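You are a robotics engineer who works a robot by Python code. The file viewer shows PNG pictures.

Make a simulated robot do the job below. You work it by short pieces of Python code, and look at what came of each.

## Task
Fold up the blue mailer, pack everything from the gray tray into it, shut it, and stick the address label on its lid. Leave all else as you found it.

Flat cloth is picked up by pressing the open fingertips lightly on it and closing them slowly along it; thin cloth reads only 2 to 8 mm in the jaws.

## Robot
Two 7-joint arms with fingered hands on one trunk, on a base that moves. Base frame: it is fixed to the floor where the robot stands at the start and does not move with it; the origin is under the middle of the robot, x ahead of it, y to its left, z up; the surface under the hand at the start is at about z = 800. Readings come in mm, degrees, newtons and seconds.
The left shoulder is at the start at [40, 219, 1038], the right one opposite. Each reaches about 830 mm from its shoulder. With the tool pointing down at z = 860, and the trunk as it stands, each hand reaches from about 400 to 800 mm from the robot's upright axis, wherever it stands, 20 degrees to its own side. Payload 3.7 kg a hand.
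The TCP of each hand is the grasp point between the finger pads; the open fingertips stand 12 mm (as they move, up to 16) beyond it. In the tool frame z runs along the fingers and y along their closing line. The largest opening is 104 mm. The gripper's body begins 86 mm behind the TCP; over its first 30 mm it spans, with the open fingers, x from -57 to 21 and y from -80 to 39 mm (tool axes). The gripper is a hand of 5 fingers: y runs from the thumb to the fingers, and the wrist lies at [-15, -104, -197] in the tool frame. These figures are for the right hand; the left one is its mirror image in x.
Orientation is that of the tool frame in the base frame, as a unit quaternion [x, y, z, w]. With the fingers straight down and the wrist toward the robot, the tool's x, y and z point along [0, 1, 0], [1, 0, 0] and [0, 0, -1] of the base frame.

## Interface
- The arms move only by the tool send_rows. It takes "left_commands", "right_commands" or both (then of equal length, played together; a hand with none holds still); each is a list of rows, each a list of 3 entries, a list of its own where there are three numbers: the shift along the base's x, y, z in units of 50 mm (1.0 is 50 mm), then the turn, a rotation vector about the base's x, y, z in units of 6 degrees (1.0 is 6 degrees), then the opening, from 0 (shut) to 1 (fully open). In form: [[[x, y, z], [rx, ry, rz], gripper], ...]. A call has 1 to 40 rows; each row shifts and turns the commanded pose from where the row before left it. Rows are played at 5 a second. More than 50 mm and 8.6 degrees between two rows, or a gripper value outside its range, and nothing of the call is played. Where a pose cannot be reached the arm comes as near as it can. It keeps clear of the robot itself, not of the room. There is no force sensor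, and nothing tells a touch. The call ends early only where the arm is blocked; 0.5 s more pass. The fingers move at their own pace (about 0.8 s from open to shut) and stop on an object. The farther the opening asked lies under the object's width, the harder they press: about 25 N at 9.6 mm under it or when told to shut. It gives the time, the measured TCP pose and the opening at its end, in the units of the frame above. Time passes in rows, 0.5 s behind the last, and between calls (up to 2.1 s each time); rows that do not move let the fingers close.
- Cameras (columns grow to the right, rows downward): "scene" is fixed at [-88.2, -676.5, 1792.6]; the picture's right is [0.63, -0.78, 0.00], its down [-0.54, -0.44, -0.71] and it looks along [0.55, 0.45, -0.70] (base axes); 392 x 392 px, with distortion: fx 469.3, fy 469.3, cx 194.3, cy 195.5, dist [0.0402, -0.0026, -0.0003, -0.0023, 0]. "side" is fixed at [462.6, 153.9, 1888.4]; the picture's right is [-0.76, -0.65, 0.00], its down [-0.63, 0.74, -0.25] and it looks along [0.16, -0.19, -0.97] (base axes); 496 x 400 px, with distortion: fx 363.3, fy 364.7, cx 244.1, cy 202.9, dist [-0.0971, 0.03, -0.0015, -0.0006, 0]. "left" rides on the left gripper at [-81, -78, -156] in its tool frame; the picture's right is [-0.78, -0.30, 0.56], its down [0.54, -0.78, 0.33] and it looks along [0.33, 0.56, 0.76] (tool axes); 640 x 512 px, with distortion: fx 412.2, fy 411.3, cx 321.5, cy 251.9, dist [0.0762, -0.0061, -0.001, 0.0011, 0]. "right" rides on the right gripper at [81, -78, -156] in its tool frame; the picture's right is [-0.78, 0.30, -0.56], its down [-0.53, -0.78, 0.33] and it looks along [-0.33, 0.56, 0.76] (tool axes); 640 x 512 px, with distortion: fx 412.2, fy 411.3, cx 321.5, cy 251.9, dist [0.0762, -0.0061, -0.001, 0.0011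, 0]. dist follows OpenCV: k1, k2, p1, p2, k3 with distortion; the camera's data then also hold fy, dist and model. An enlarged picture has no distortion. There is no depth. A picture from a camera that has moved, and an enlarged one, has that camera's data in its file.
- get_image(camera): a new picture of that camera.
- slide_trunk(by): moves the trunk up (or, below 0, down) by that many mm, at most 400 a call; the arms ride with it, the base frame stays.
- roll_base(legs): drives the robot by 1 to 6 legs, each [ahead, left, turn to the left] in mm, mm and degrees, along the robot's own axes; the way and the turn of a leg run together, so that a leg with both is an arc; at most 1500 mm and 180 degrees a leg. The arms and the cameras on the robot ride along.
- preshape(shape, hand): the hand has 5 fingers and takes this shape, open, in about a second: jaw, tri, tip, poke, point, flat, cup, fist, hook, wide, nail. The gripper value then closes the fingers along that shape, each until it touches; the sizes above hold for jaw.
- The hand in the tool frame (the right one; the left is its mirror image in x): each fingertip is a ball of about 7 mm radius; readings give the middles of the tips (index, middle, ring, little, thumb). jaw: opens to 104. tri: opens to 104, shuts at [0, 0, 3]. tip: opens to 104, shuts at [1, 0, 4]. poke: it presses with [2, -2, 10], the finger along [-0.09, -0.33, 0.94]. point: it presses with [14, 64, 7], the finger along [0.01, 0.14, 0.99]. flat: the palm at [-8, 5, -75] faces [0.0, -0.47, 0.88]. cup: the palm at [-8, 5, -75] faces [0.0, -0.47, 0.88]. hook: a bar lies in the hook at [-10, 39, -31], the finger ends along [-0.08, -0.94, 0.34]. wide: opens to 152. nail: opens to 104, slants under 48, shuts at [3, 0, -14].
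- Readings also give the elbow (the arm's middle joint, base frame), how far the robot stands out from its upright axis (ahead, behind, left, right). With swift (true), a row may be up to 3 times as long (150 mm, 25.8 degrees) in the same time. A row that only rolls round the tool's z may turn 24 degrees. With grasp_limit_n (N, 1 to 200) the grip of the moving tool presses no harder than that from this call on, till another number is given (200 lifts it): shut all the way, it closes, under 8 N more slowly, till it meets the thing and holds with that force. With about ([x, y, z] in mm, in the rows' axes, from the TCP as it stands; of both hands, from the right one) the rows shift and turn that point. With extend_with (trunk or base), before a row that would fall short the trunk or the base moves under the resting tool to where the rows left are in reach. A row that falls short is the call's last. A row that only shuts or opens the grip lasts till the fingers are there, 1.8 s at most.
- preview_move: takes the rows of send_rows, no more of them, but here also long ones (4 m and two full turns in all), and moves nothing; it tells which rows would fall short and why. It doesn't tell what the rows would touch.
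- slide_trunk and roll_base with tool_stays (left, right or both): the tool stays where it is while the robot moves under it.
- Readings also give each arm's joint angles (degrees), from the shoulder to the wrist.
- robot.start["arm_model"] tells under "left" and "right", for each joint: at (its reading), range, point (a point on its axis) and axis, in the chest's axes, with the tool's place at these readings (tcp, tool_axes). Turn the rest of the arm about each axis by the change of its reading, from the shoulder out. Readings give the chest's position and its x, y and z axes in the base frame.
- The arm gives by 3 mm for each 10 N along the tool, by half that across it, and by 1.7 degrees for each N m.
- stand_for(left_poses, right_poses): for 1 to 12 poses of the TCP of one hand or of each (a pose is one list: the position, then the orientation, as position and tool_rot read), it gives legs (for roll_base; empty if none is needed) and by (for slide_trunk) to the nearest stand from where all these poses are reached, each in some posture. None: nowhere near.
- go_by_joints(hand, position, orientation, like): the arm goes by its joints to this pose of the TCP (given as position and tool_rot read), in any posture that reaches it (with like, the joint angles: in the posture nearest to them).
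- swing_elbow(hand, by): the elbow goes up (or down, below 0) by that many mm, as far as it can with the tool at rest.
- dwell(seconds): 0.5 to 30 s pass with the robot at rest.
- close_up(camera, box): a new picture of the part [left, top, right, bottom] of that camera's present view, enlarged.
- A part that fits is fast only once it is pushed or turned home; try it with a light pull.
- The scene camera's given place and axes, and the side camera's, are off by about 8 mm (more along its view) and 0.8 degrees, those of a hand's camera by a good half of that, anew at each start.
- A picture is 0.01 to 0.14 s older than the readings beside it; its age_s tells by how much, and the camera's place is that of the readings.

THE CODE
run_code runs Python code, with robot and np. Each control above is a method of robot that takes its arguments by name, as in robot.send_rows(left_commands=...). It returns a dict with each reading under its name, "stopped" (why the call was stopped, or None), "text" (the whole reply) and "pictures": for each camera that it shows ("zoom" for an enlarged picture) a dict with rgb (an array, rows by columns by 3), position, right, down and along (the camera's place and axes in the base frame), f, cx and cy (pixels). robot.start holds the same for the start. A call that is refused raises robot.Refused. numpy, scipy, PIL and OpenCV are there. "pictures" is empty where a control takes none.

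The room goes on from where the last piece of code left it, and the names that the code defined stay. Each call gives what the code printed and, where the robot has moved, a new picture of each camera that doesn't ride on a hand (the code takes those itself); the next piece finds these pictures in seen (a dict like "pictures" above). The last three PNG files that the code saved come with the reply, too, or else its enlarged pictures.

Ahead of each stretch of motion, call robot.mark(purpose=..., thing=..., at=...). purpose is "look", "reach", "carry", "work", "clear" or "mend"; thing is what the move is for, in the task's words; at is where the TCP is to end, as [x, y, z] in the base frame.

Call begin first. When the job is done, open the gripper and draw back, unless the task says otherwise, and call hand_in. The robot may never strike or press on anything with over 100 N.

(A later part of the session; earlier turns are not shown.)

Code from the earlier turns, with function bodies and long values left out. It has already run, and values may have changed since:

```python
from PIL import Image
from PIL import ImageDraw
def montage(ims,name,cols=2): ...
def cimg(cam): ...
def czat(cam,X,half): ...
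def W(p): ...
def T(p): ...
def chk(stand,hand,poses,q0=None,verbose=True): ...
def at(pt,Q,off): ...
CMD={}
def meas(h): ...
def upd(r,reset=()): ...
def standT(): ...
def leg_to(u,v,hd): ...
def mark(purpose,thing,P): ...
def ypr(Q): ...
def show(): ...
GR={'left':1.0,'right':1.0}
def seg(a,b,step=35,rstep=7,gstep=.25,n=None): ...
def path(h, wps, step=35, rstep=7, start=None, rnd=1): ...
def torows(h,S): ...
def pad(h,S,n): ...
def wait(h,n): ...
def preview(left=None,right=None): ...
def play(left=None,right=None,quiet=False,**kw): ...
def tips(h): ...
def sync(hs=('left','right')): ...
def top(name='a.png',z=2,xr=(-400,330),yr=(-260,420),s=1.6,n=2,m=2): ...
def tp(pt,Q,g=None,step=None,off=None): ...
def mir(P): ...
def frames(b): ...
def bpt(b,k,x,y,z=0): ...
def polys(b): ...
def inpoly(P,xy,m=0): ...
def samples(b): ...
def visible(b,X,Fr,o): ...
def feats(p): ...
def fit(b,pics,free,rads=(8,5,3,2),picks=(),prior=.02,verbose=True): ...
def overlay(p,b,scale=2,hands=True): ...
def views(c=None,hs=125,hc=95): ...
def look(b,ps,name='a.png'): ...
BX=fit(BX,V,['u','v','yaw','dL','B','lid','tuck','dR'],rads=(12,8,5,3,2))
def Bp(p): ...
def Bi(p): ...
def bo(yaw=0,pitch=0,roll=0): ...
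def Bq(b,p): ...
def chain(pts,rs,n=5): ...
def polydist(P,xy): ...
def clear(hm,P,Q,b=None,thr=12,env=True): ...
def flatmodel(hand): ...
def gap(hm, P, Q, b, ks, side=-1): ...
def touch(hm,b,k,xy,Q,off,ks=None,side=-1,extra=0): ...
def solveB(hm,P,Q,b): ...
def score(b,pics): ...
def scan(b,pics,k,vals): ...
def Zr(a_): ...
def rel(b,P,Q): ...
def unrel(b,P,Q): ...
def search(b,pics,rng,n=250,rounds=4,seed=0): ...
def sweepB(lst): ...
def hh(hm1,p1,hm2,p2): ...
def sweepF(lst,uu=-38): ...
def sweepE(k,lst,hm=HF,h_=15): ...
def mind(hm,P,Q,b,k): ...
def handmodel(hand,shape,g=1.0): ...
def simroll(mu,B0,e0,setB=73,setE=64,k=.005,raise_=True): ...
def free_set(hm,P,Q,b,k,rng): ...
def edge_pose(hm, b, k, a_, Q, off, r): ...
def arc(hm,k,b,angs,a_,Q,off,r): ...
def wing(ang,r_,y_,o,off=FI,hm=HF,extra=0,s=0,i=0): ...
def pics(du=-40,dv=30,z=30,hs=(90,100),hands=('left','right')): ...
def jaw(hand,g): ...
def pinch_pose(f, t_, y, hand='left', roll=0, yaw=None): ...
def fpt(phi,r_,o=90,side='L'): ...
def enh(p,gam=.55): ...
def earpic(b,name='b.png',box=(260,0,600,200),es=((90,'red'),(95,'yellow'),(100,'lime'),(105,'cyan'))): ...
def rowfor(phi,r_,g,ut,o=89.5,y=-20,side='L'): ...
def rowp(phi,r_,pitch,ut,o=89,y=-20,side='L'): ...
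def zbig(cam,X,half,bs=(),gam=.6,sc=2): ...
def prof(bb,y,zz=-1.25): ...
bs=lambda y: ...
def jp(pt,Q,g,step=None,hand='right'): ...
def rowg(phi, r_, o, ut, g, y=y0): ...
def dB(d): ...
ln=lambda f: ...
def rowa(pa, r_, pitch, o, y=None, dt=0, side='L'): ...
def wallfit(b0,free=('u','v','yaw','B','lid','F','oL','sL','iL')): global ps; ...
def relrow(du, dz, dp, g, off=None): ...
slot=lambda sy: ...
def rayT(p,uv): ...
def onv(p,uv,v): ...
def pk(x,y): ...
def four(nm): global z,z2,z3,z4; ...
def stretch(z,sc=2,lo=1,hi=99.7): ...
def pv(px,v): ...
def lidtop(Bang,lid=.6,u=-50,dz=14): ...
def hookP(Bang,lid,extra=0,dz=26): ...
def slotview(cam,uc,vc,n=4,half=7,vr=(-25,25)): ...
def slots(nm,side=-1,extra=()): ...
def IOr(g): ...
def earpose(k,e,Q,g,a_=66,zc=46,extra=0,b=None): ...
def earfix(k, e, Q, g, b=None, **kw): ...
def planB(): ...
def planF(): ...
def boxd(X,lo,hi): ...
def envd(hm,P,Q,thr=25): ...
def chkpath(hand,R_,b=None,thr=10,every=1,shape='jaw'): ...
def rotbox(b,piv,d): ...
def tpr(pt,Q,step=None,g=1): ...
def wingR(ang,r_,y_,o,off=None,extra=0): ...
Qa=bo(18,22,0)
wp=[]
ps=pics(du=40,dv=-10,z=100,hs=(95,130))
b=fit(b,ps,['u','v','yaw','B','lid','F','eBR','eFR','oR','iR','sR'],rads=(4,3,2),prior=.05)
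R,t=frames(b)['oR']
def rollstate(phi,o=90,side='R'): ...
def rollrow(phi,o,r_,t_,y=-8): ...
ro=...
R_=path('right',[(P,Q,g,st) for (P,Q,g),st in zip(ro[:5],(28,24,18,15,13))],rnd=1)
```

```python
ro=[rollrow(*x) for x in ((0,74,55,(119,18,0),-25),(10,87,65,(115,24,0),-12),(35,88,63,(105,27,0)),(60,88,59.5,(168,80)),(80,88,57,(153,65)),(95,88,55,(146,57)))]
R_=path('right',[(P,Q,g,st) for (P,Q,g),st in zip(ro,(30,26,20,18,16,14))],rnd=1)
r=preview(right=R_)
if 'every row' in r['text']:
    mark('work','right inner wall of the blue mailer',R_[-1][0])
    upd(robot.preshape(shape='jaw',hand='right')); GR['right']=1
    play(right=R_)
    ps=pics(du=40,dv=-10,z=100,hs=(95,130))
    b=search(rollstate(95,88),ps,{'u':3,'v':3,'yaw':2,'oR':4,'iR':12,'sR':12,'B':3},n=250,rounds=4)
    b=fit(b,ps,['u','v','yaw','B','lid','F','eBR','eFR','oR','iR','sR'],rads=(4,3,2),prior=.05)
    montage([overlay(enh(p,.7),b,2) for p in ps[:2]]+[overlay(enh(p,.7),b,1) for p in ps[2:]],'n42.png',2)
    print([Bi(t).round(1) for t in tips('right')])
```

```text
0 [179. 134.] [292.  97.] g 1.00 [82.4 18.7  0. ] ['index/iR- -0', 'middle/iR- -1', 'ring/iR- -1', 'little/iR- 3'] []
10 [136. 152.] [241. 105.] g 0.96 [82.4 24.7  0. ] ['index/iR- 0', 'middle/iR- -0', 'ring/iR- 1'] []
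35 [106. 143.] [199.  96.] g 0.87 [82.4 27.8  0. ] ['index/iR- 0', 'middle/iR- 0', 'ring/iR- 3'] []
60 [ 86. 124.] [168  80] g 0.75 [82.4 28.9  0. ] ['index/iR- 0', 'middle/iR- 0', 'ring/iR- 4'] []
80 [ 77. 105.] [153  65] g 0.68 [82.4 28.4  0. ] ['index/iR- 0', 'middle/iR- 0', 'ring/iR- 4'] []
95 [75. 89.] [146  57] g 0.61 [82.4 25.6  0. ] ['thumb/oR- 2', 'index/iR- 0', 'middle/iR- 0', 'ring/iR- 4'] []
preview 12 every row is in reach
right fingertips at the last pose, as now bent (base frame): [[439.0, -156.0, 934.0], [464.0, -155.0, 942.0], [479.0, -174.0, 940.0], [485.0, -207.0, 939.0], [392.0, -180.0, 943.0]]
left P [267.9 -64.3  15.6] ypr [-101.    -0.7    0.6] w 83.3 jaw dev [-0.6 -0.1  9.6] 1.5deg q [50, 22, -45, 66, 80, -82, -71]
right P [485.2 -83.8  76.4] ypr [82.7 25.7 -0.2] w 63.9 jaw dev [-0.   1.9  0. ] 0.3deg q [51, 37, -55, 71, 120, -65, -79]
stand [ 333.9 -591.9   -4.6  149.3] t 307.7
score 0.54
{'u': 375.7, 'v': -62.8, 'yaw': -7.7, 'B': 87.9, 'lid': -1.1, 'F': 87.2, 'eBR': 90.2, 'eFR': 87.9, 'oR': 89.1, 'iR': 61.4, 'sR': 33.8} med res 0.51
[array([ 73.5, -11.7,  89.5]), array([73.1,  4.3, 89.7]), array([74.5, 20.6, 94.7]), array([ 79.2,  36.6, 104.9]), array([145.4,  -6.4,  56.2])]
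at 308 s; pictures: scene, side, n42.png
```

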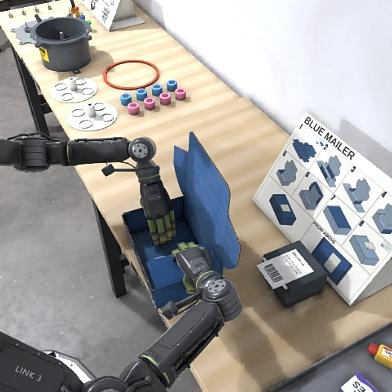

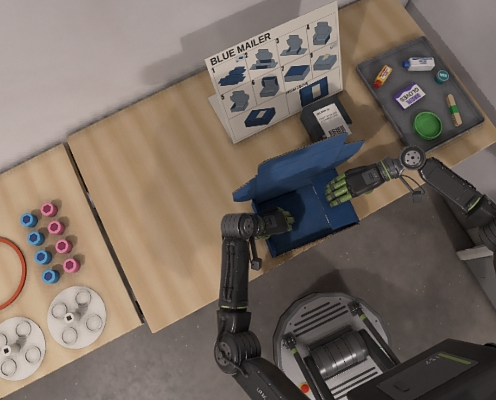

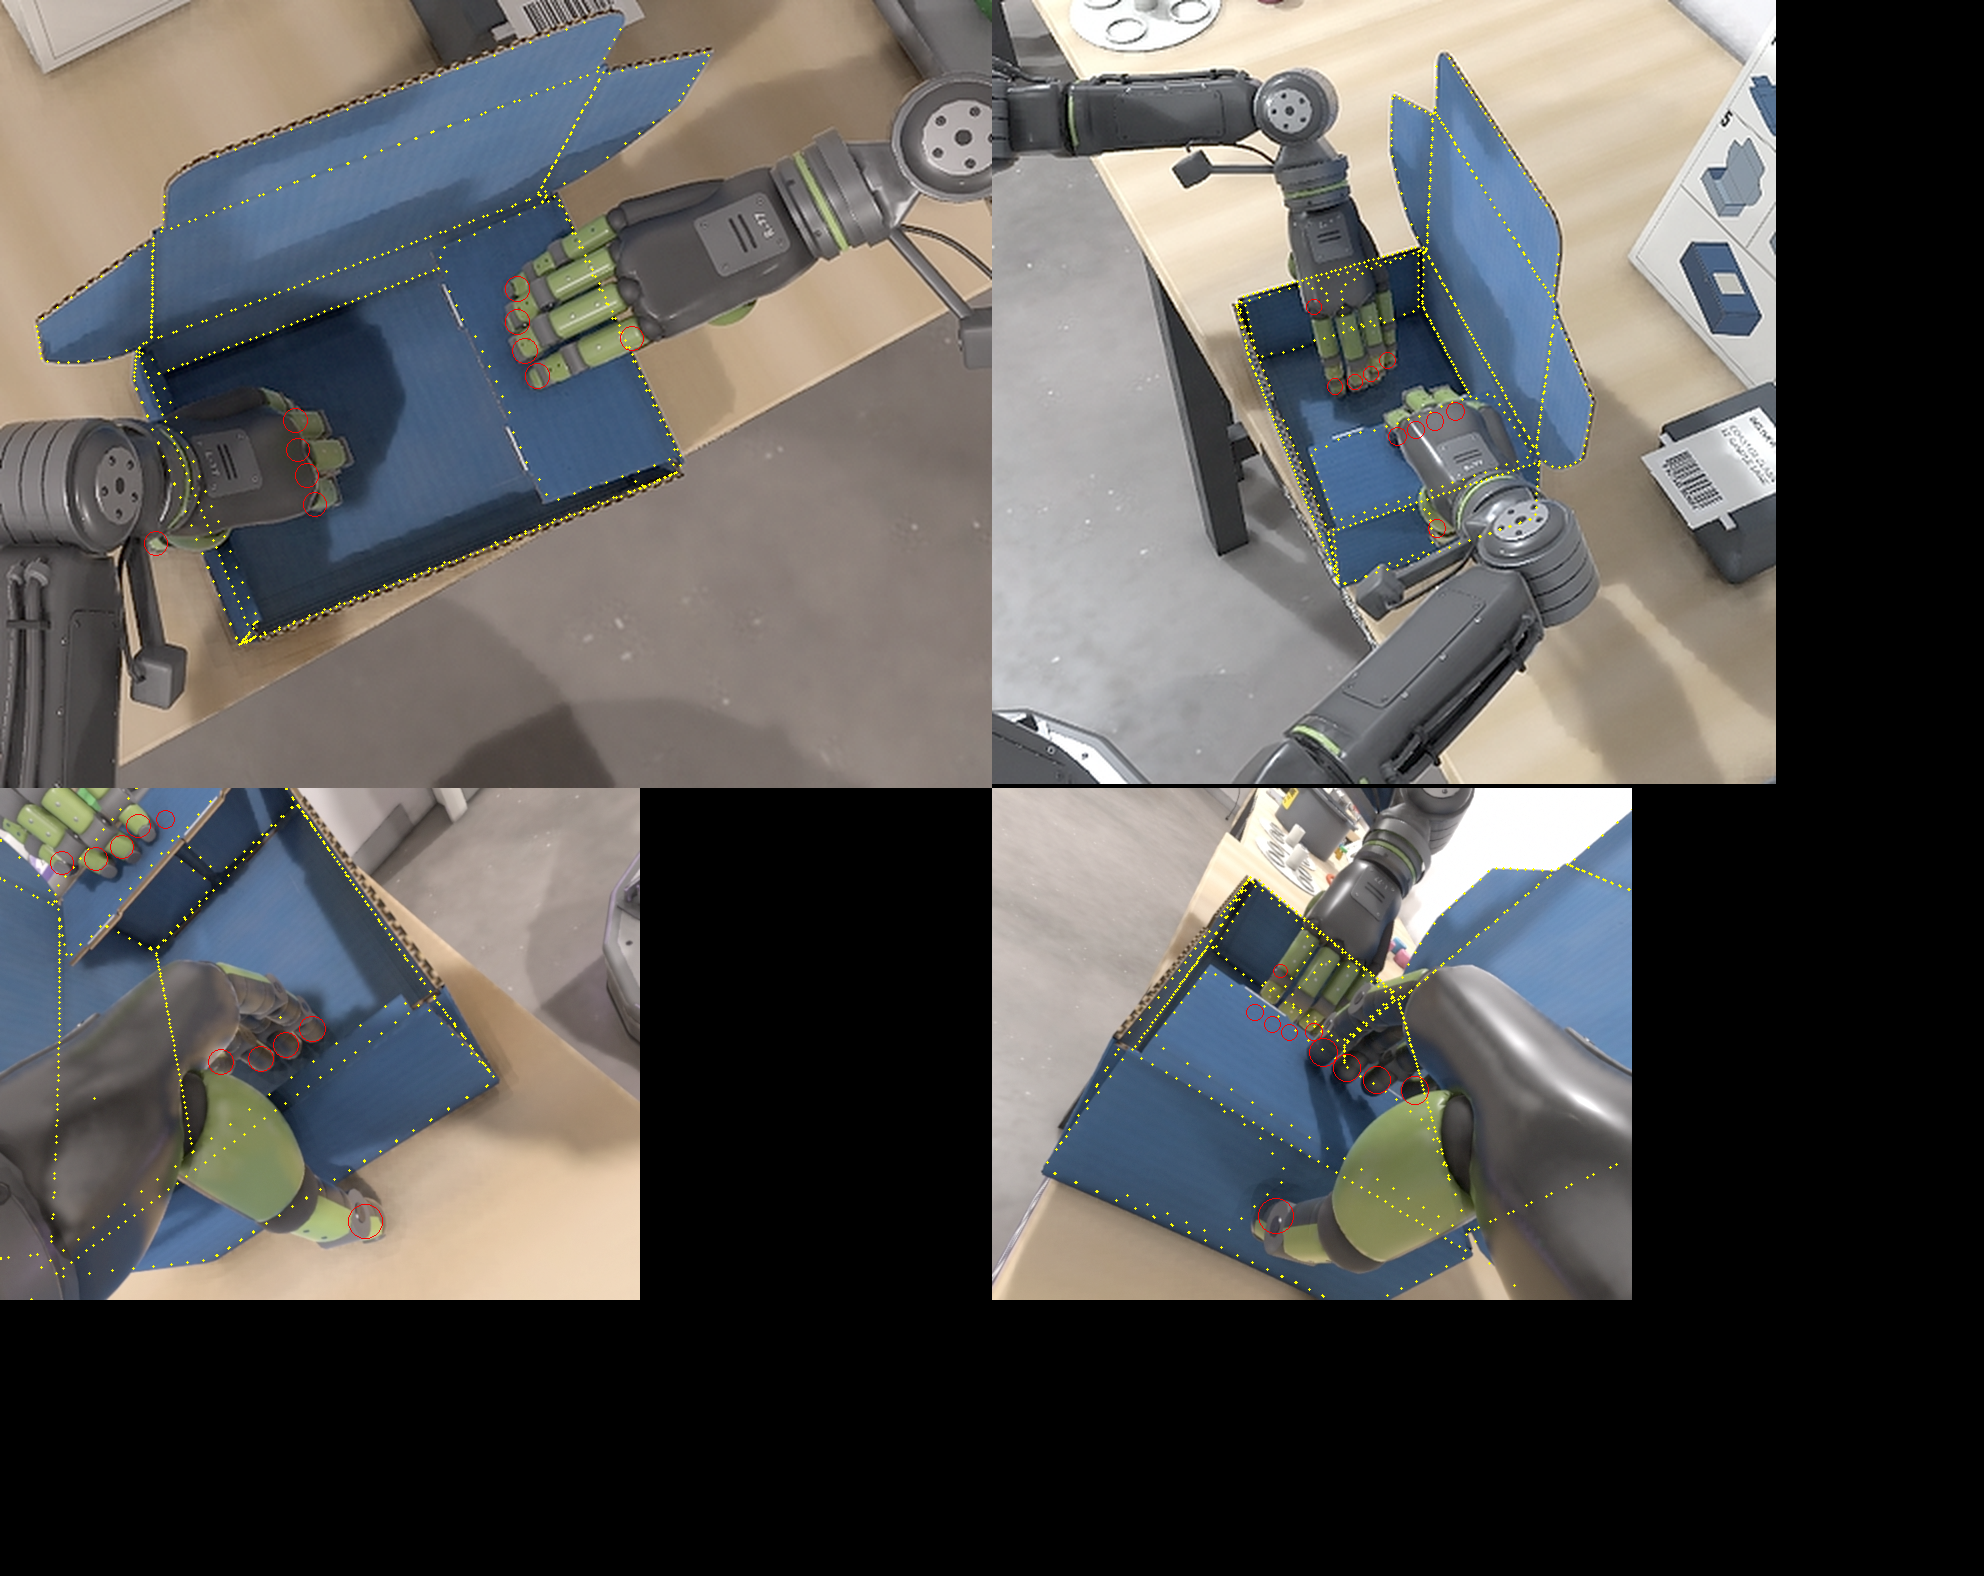

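```python
BX.update({k:b[k] for k in ('u','v','yaw','F','B','lid')}); BX.update(eBR=90,eFR=90)
ro=[rollrow(*x) for x in ((108,88.5,54,(144.5,51)),(121,88.5,53,(144,46)),(134,88.5,52.5,(143.5,41)),(147,88.5,52,(143,36)))]
g_=GR['right']; S2=[]
for P,Q,g in ro:
    if g_-g>=.031: g_=g
    S2.append((P,Q,g_))
mark('work','right inner wall of the blue mailer',S2[-1][0])
play(right=S2)
ps=pics(du=40,dv=-10,z=100,hs=(95,130))
b=search(rollstate(147,89),ps,{'u':2,'v':2,'yaw':1,'oR':3,'iR':12,'sR':12,'B':3},n=250,rounds=4)
b=fit(b,ps,['u','v','yaw','B','lid','F','oR','iR','sR'],rads=(4,3,2),prior=.05)
im,z=zbig('side',Bp([128,-80,80]),9,sc=1); im2,z2=zbig('right',Bp([128,-80,80]),50,sc=1)
montage([overlay(enh(p,.7),b,2) for p in ps[:2]]+[overlay(enh(ps[2],.7),b,1),im2],'n43.png',2)
print([Bi(t).round(1) for t in tips('right')])
```

```text
108 [75. 76.] [144.  51.] g 0.57 [82.3 20.9  0. ] ['thumb/oR- 1', 'thumb/sR- 7', 'index/iR- 0', 'middle/iR- 0', 'ring/iR- 4'] []
121 [78. 64.] [144  46] g 0.51 [82.3 16.5  0. ] ['thumb/oR- 1', 'thumb/sR- 6', 'index/iR- 0', 'middle/iR- 0', 'ring/iR- 3'] []
134 [84. 53.] [144.  41.] g 0.44 [82.3 12.6 -0. ] ['thumb/oR- 1', 'thumb/sR- 6', 'index/iR- 0', 'middle/iR- 0', 'ring/iR- 3'] []
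147 [92. 43.] [143  36] g 0.35 [82.3  9.7  0. ] ['thumb/oR- 0', 'thumb/sR- 7', 'index/iR- -0', 'middle/iR- 0', 'ring/iR- 3'] []
left P [268.2 -64.5  15.5] ypr [-101.    -0.8    0.6] w 81.9 jaw dev [-0.3 -0.3  9.5] 1.4deg q [50, 22, -45, 66, 79, -82, -71]
right P [491.  -87.   44.6] ypr [82.4  9.7 -0.1] w 41.5 jaw dev [ 0.1 -0.5  1.7] 0.2deg q [57, 37, -65, 73, 106, -62, -67]
stand [ 334.  -592.    -4.6  149.8] t 308.9
score 0.49
{'u': 375.8, 'v': -62.6, 'yaw': -7.7, 'B': 88.1, 'lid': -1.4, 'F': 87.6, 'oR': 89.4, 'iR': 59.8, 'sR': 84.7} med res 0.48
[array([ 90.6, -14.4,  45.4]), array([89.2,  3. , 46.3]), array([92.6, 19.2, 47.9]), array([93.9, 35. , 60.8]), array([142.2,  -8.3,  37.9])]
at 310 s; pictures: scene, side, n43.png
```

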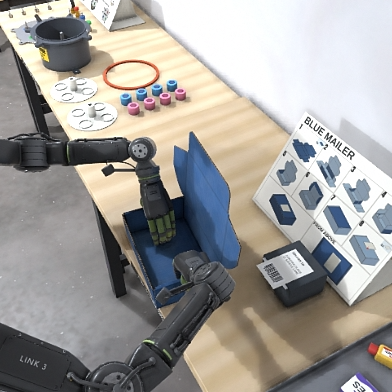

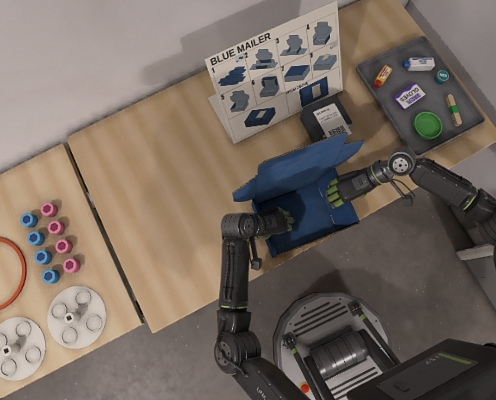

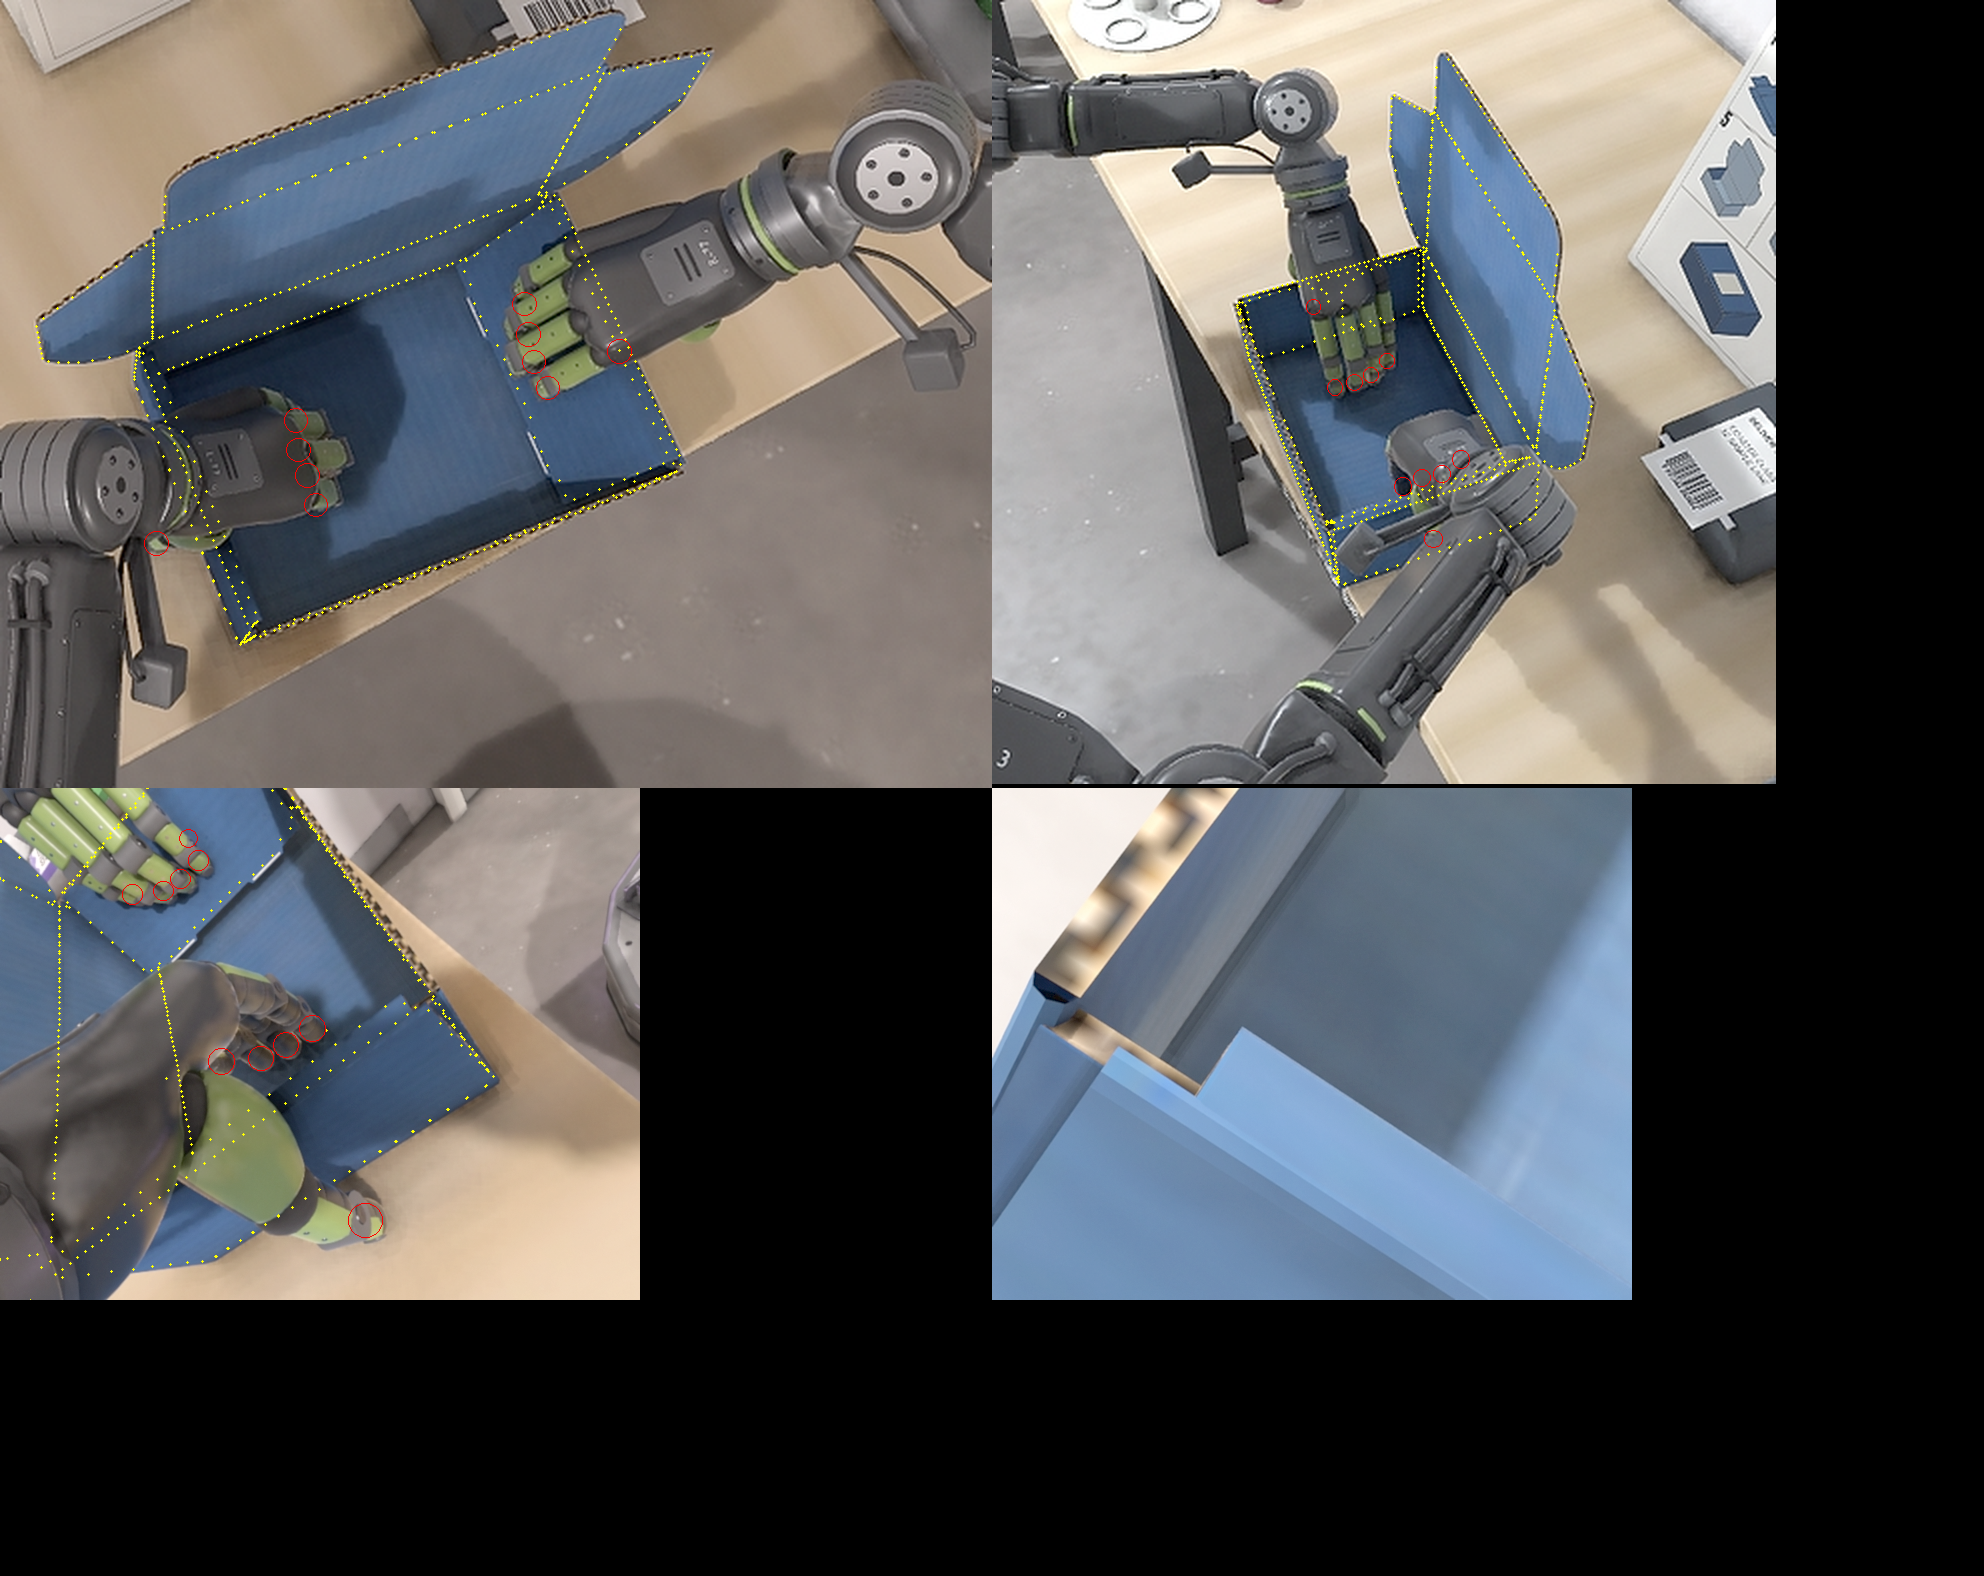

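```python
ro=[rollrow(*x) for x in ((158,89,54,(142,31)),(167,89.5,56,(141.3,27)),(174,90,57.5,(140.8,24)),(179,90,58.5,(140.3,22)))]
mark('work','right side wall tabs',ro[-1][0])
play(right=ro+[ro[-1]])
print([Bi(t).round(1) for t in tips('right')])
def rslots(nm):
    ims=[]
    for cam,uc,vc,hf in (('left',126,-45,45),('left',126,45,45),('side',126,-45,7),('side',126,45,7)):
        A_,d=slotview(cam,uc,vc,n=2,half=hf); print(cam,round(d[0]/d[2],2),end='; ')
        x=np.clip(A_[::-1]/np.percentile(A_,97),0,1)**.7*255
        im=Image.fromarray(x.astype(np.uint8)).resize((900,432),Image.LANCZOS); dr=ImageDraw.Draw(im)
        for t_ in range(-12,12): dr.line([0,(t_+12)*18,8 if t_%2 else 16,(t_+12)*18],fill=(255,255,0))
        for t_ in range(-12,12,2): dr.text((18,(t_+12)*18-5),str(t_),fill=(255,255,0))
        ims.append(im)
    montage(ims+[zbig('right',Bp([128,-80,80]),50,sc=1)[0],Image.fromarray(enh(cimg('left'),.7)['rgb'])],nm,2)
rslots('n44.png')
```

```text
158 [98. 34.] [142  31] g 0.28 [82.3  6.2 -0. ] ['thumb/oR- -0', 'index/iR- -0', 'middle/iR- 0', 'ring/iR- 2', 'little/iR- 7'] []
167 [105.  28.] [141.  27.] g 0.20 [82.3  3.4  0. ] ['thumb/oR- -1', 'thumb/sR- 7', 'index/iR- 0', 'middle/iR- 0', 'ring/iR- 2', 'little/iR- 5'] []
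174 [111.  23.] [141.  24.] g 0.14 [82.3  1.8  0. ] ['thumb/oR- -1', 'index/iR- 0', 'middle/iR- 0', 'ring/iR- 1', 'little/iR- 4'] []
179 [116.  21.] [140.  22.] g 0.09 [82.3  2.1  0. ] ['thumb/oR- -1', 'index/iR- -0', 'middle/iR- -0', 'ring/iR- 1', 'little/iR- 2', 'thumb/iR+ 6'] []
left P [267.4 -64.7  15.4] ypr [-100.9   -0.8    0.6] w 82.7 jaw dev [-1.1 -0.5  9.4] 1.4deg q [50, 22, -45, 65, 79, -82, -71]
right P [498.9 -86.2  35.5] ypr [82.6  3.  -0.2] w 26.6 jaw dev [-2.6  1.7 10.5] 1.0deg q [60, 36, -68, 73, 101, -63, -63]
stand [ 333.9 -591.9   -4.6  148.4] t 311.2
[array([105.6, -13.1,  33. ]), array([104.6,   3.5,  34.2]), array([104.5,  20.1,  36.7]), array([108.6,  36.6,  49. ]), array([140.6,  -7.3,  33.6])]
left -1.84; left -1.84; side -0.34; side -0.34;
at 311 s; pictures: scene, side, n44.png
```

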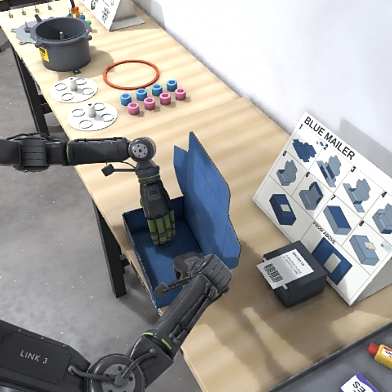

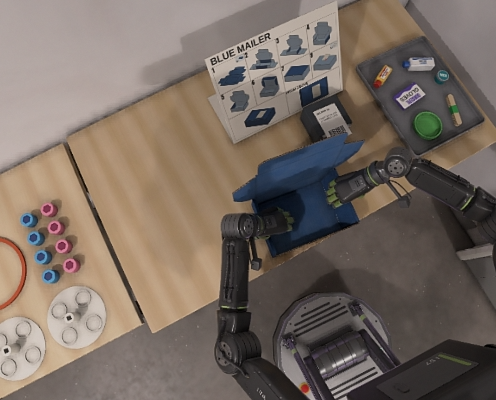

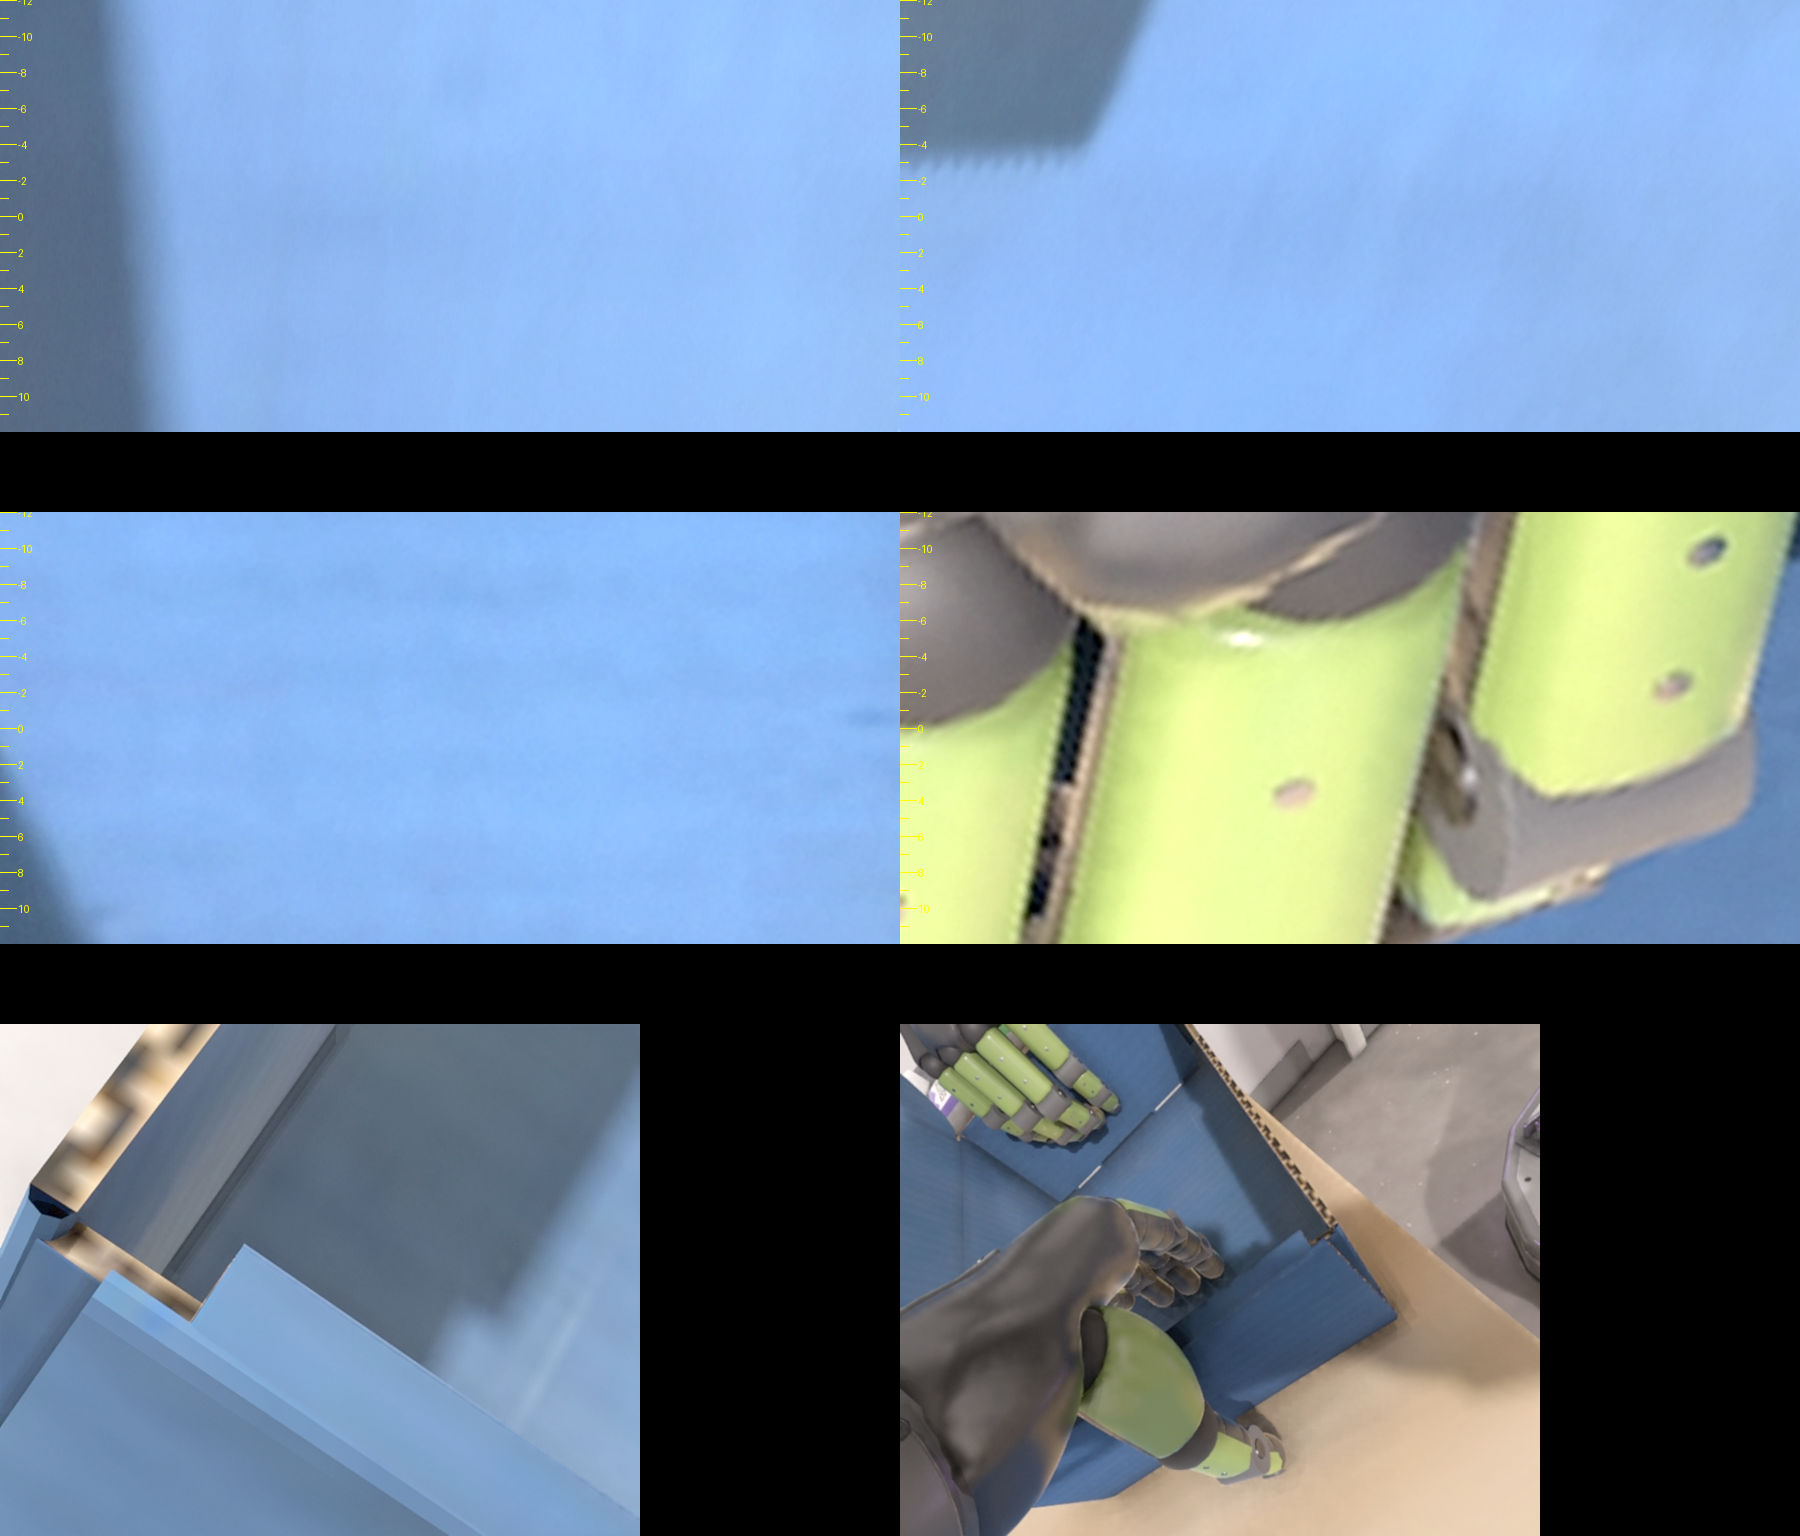

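```python
zl=czat('left',W(Bp([110,0,5])),110)
for nm,px in (('front',None),): pass
PR,QR=CMD['right']; Pm,Qm=meas('right'); print(Bi(Pm))
R_=[(Bp([124,Bi(PR)[1],32]),QR,.14),(Bp([125,Bi(PR)[1],37]),QR,.06),(Bp([127,Bi(PR)[1],38]),QR,.0),(Bp([128.5,Bi(PR)[1],38]),QR,.0)]
mark('work','right side wall tabs',R_[-1][0])
play(right=R_+[R_[-1]])
print([Bi(t).round(1) for t in tips('right')])
zl2=czat('left',W(Bp([110,0,5])),110); zs=czat('side',W(Bp([120,-45,20])),14)
montage([Image.fromarray(enh(p,.7)['rgb']) for p in (zl,zl2,zs)]+[zbig('right',Bp([128,-80,80]),50,sc=1)[0]],'n45.png',2)
```

```text
[125.25426339  -6.69359569  35.5       ]
left P [268.  -64.3  15.7] ypr [-101.    -0.6    0.7] w 83.4 jaw dev [-0.4  0.   9.7] 1.6deg q [50, 22, -45, 66, 80, -81, -71]
right P [500.3 -88.   35.5] ypr [82.7  2.4  0. ] w 20.5 jaw dev [-1.6  0.  -2.5] 0.5deg q [60, 36, -68, 74, 100, -64, -62]
stand [ 333.9 -591.9   -4.6  149.4] t 312.5
[array([109.3, -13.8,  32.2]), array([106.6,   2. ,  32.1]), array([108.3,  19.4,  36.4]), array([111.9,  35.1,  48. ]), array([140.9,  -8.7,  32.6])]
at 313 s; pictures: scene, side, n45.png
```

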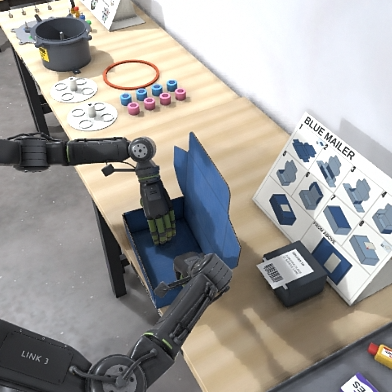

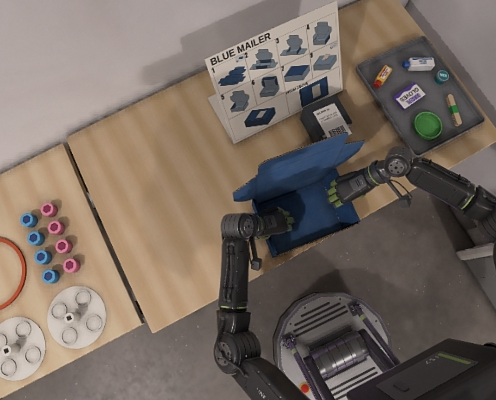

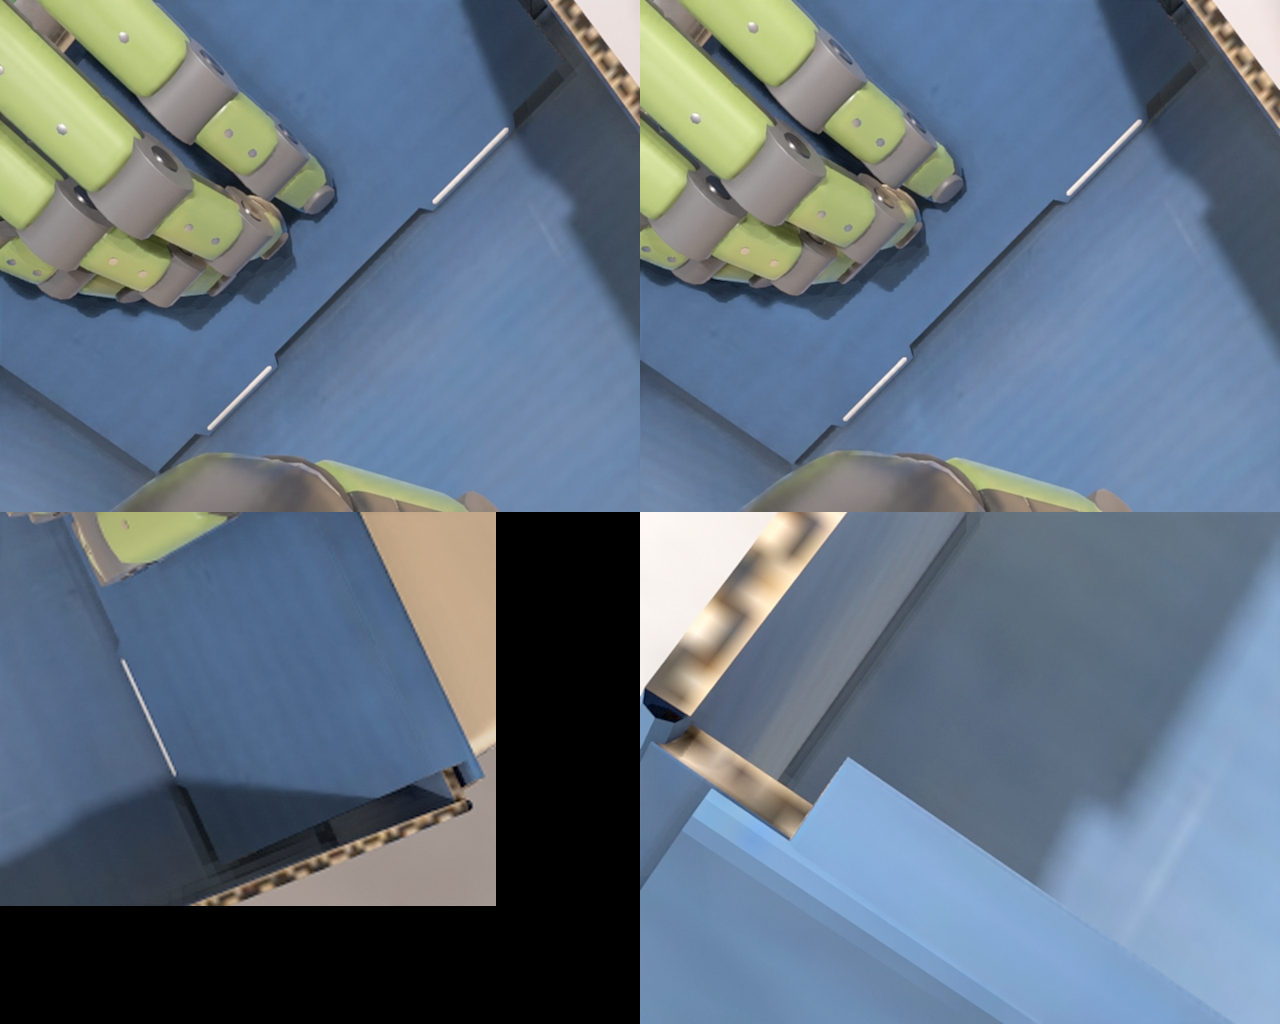

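```python
def onzT(p,uv,z):
    o,d=rayT(p,uv); return Bi(o+d*(z-o[2])/d[2])
print('tab before',onzT(zl,(433,204),3.9).round(1),onzT(zl,(507,129),3.9).round(1),onzT(zl,(209,429),3.9).round(1))
print('tab now',onzT(zl2,(1068-640,194),3.9).round(1),onzT(zl2,(1141-640,121),3.9).round(1),onzT(zl2,(845-640,419),3.9).round(1))
print('tab side',onzT(zs,(124,661-512),3.9).round(1),onzT(zs,(175,775-512),3.9).round(1))
im,z=zbig('side',Bp([126,-84,80]),7,sc=2); im2,z2=zbig('right',Bp([130,-84,80]),40,sc=1); im3,z3=zbig('scene',Bp([130,-84,70]),9,sc=2)
montage([im,im3,im2],'n46.png',2)
```

```text
tab before [ 99.  -32.6   3.9] [ 99.3 -59.3   3.9] [98.5 57.1  3.9]
tab now [103.9 -32.8   3.9] [103.8 -59.2   3.9] [103.4  57.7   3.9]
tab side [104.4 -32.7   3.9] [104.2 -58.8   3.9]
at 313 s; pictures: n46.png
```

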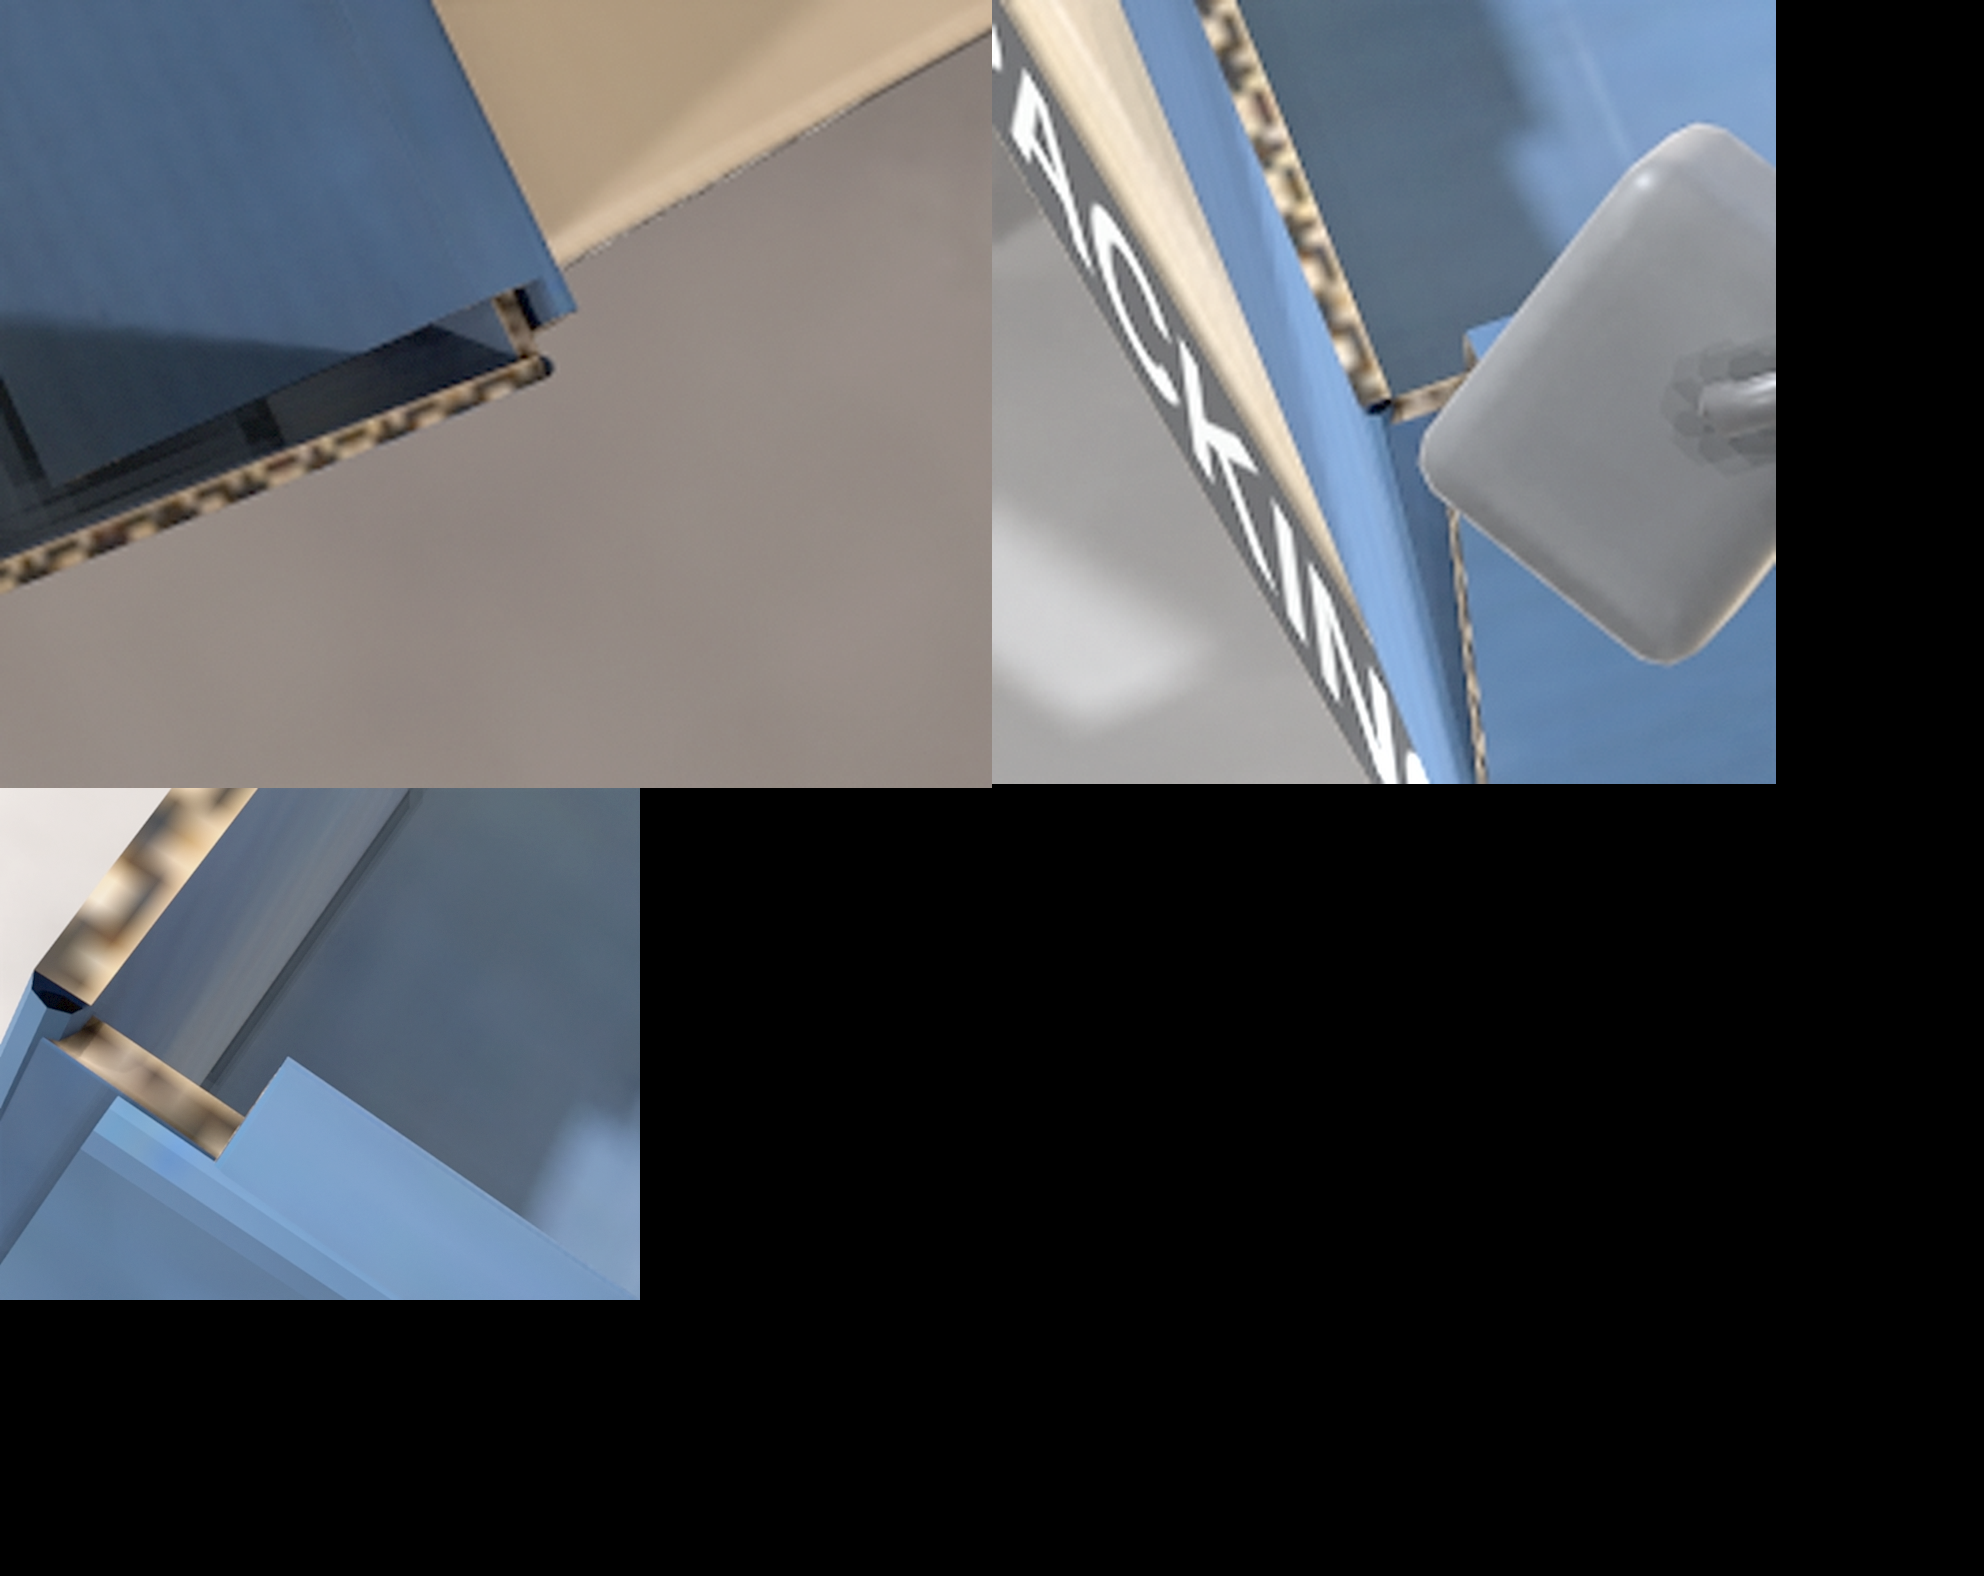

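```python
vv=-7
def rp(u,z,pt,g): return (Bp([u,vv,z]),bo(90,pt,0),g)
bb={**BX,'oR':89,'sR':102,'iR':62.5}
R_=[rp(122,34,1,.3),rp(120,26,0,.34),rp(119.5,19,-2,.34),rp(121,18.5,-2,.24),rp(123,19,0,.1),rp(125,19.5,3,0),rp(127,20,6,0),rp(128.5,20.5,9,0),rp(129,21,10,0)]
for P,Q,g in R_[:4]: print(clear(jaw('right',g),P,Q,bb,thr=6))
mark('work','right side wall tabs',R_[-1][0])
play(right=R_)
print([Bi(t).round(1) for t in tips('right')])
zl2=czat('left',W(Bp([110,0,5])),110); zs=czat('side',W(Bp([120,-45,20])),14)
montage([Image.fromarray(enh(p,.7)['rgb']) for p in (zl2,zs)]+[zbig('right',Bp([128,-80,80]),50,sc=1)[0]],'n47.png',2)
```

```text
['thumb/oR- 3', 'thumb/sR+ 5', 'index/iR- 5', 'middle/iR- 5']
['thumb/oR- 2', 'thumb/sR- 2']
['index/floor+ 5', 'middle/floor+ 5', 'thumb/eFR- 5', 'thumb/oR- -2', 'thumb/sR+ -2', 'index/iR- 4', 'middle/iR- 4', 'thumb/iR+ 4']
['index/floor+ 4', 'middle/floor+ 4', 'thumb/eFR- 3', 'thumb/oR- -2', 'thumb/sR+ -2', 'index/iR- -2', 'middle/iR- -2', 'ring/iR- -0', 'little/iR- 5', 'thumb/iR+ 4']
left P [267.8 -64.6  15.5] ypr [-101.1   -0.6    0.5] w 79.8 jaw dev [-0.6 -0.3  9.5] 1.5deg q [50, 22, -45, 66, 80, -82, -71]
right P [505.3 -88.6  17.9] ypr [82.7  9.4  0.2] w 12.1 jaw dev [ 2.7 -1.5 -3.1] 0.7deg q [56, 36, -66, 70, 108, -62, -72]
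stand [ 333.9 -591.9   -4.6  147.9] t 314.8
[array([120.1, -13.2,  16.5]), array([119.6,   3. ,  17. ]), array([119. ,  19.7,  20.8]), array([119.8,  35. ,  32.2]), array([138.1,  -7.6,  15.6])]
at 315 s; pictures: scene, side, n47.png
```

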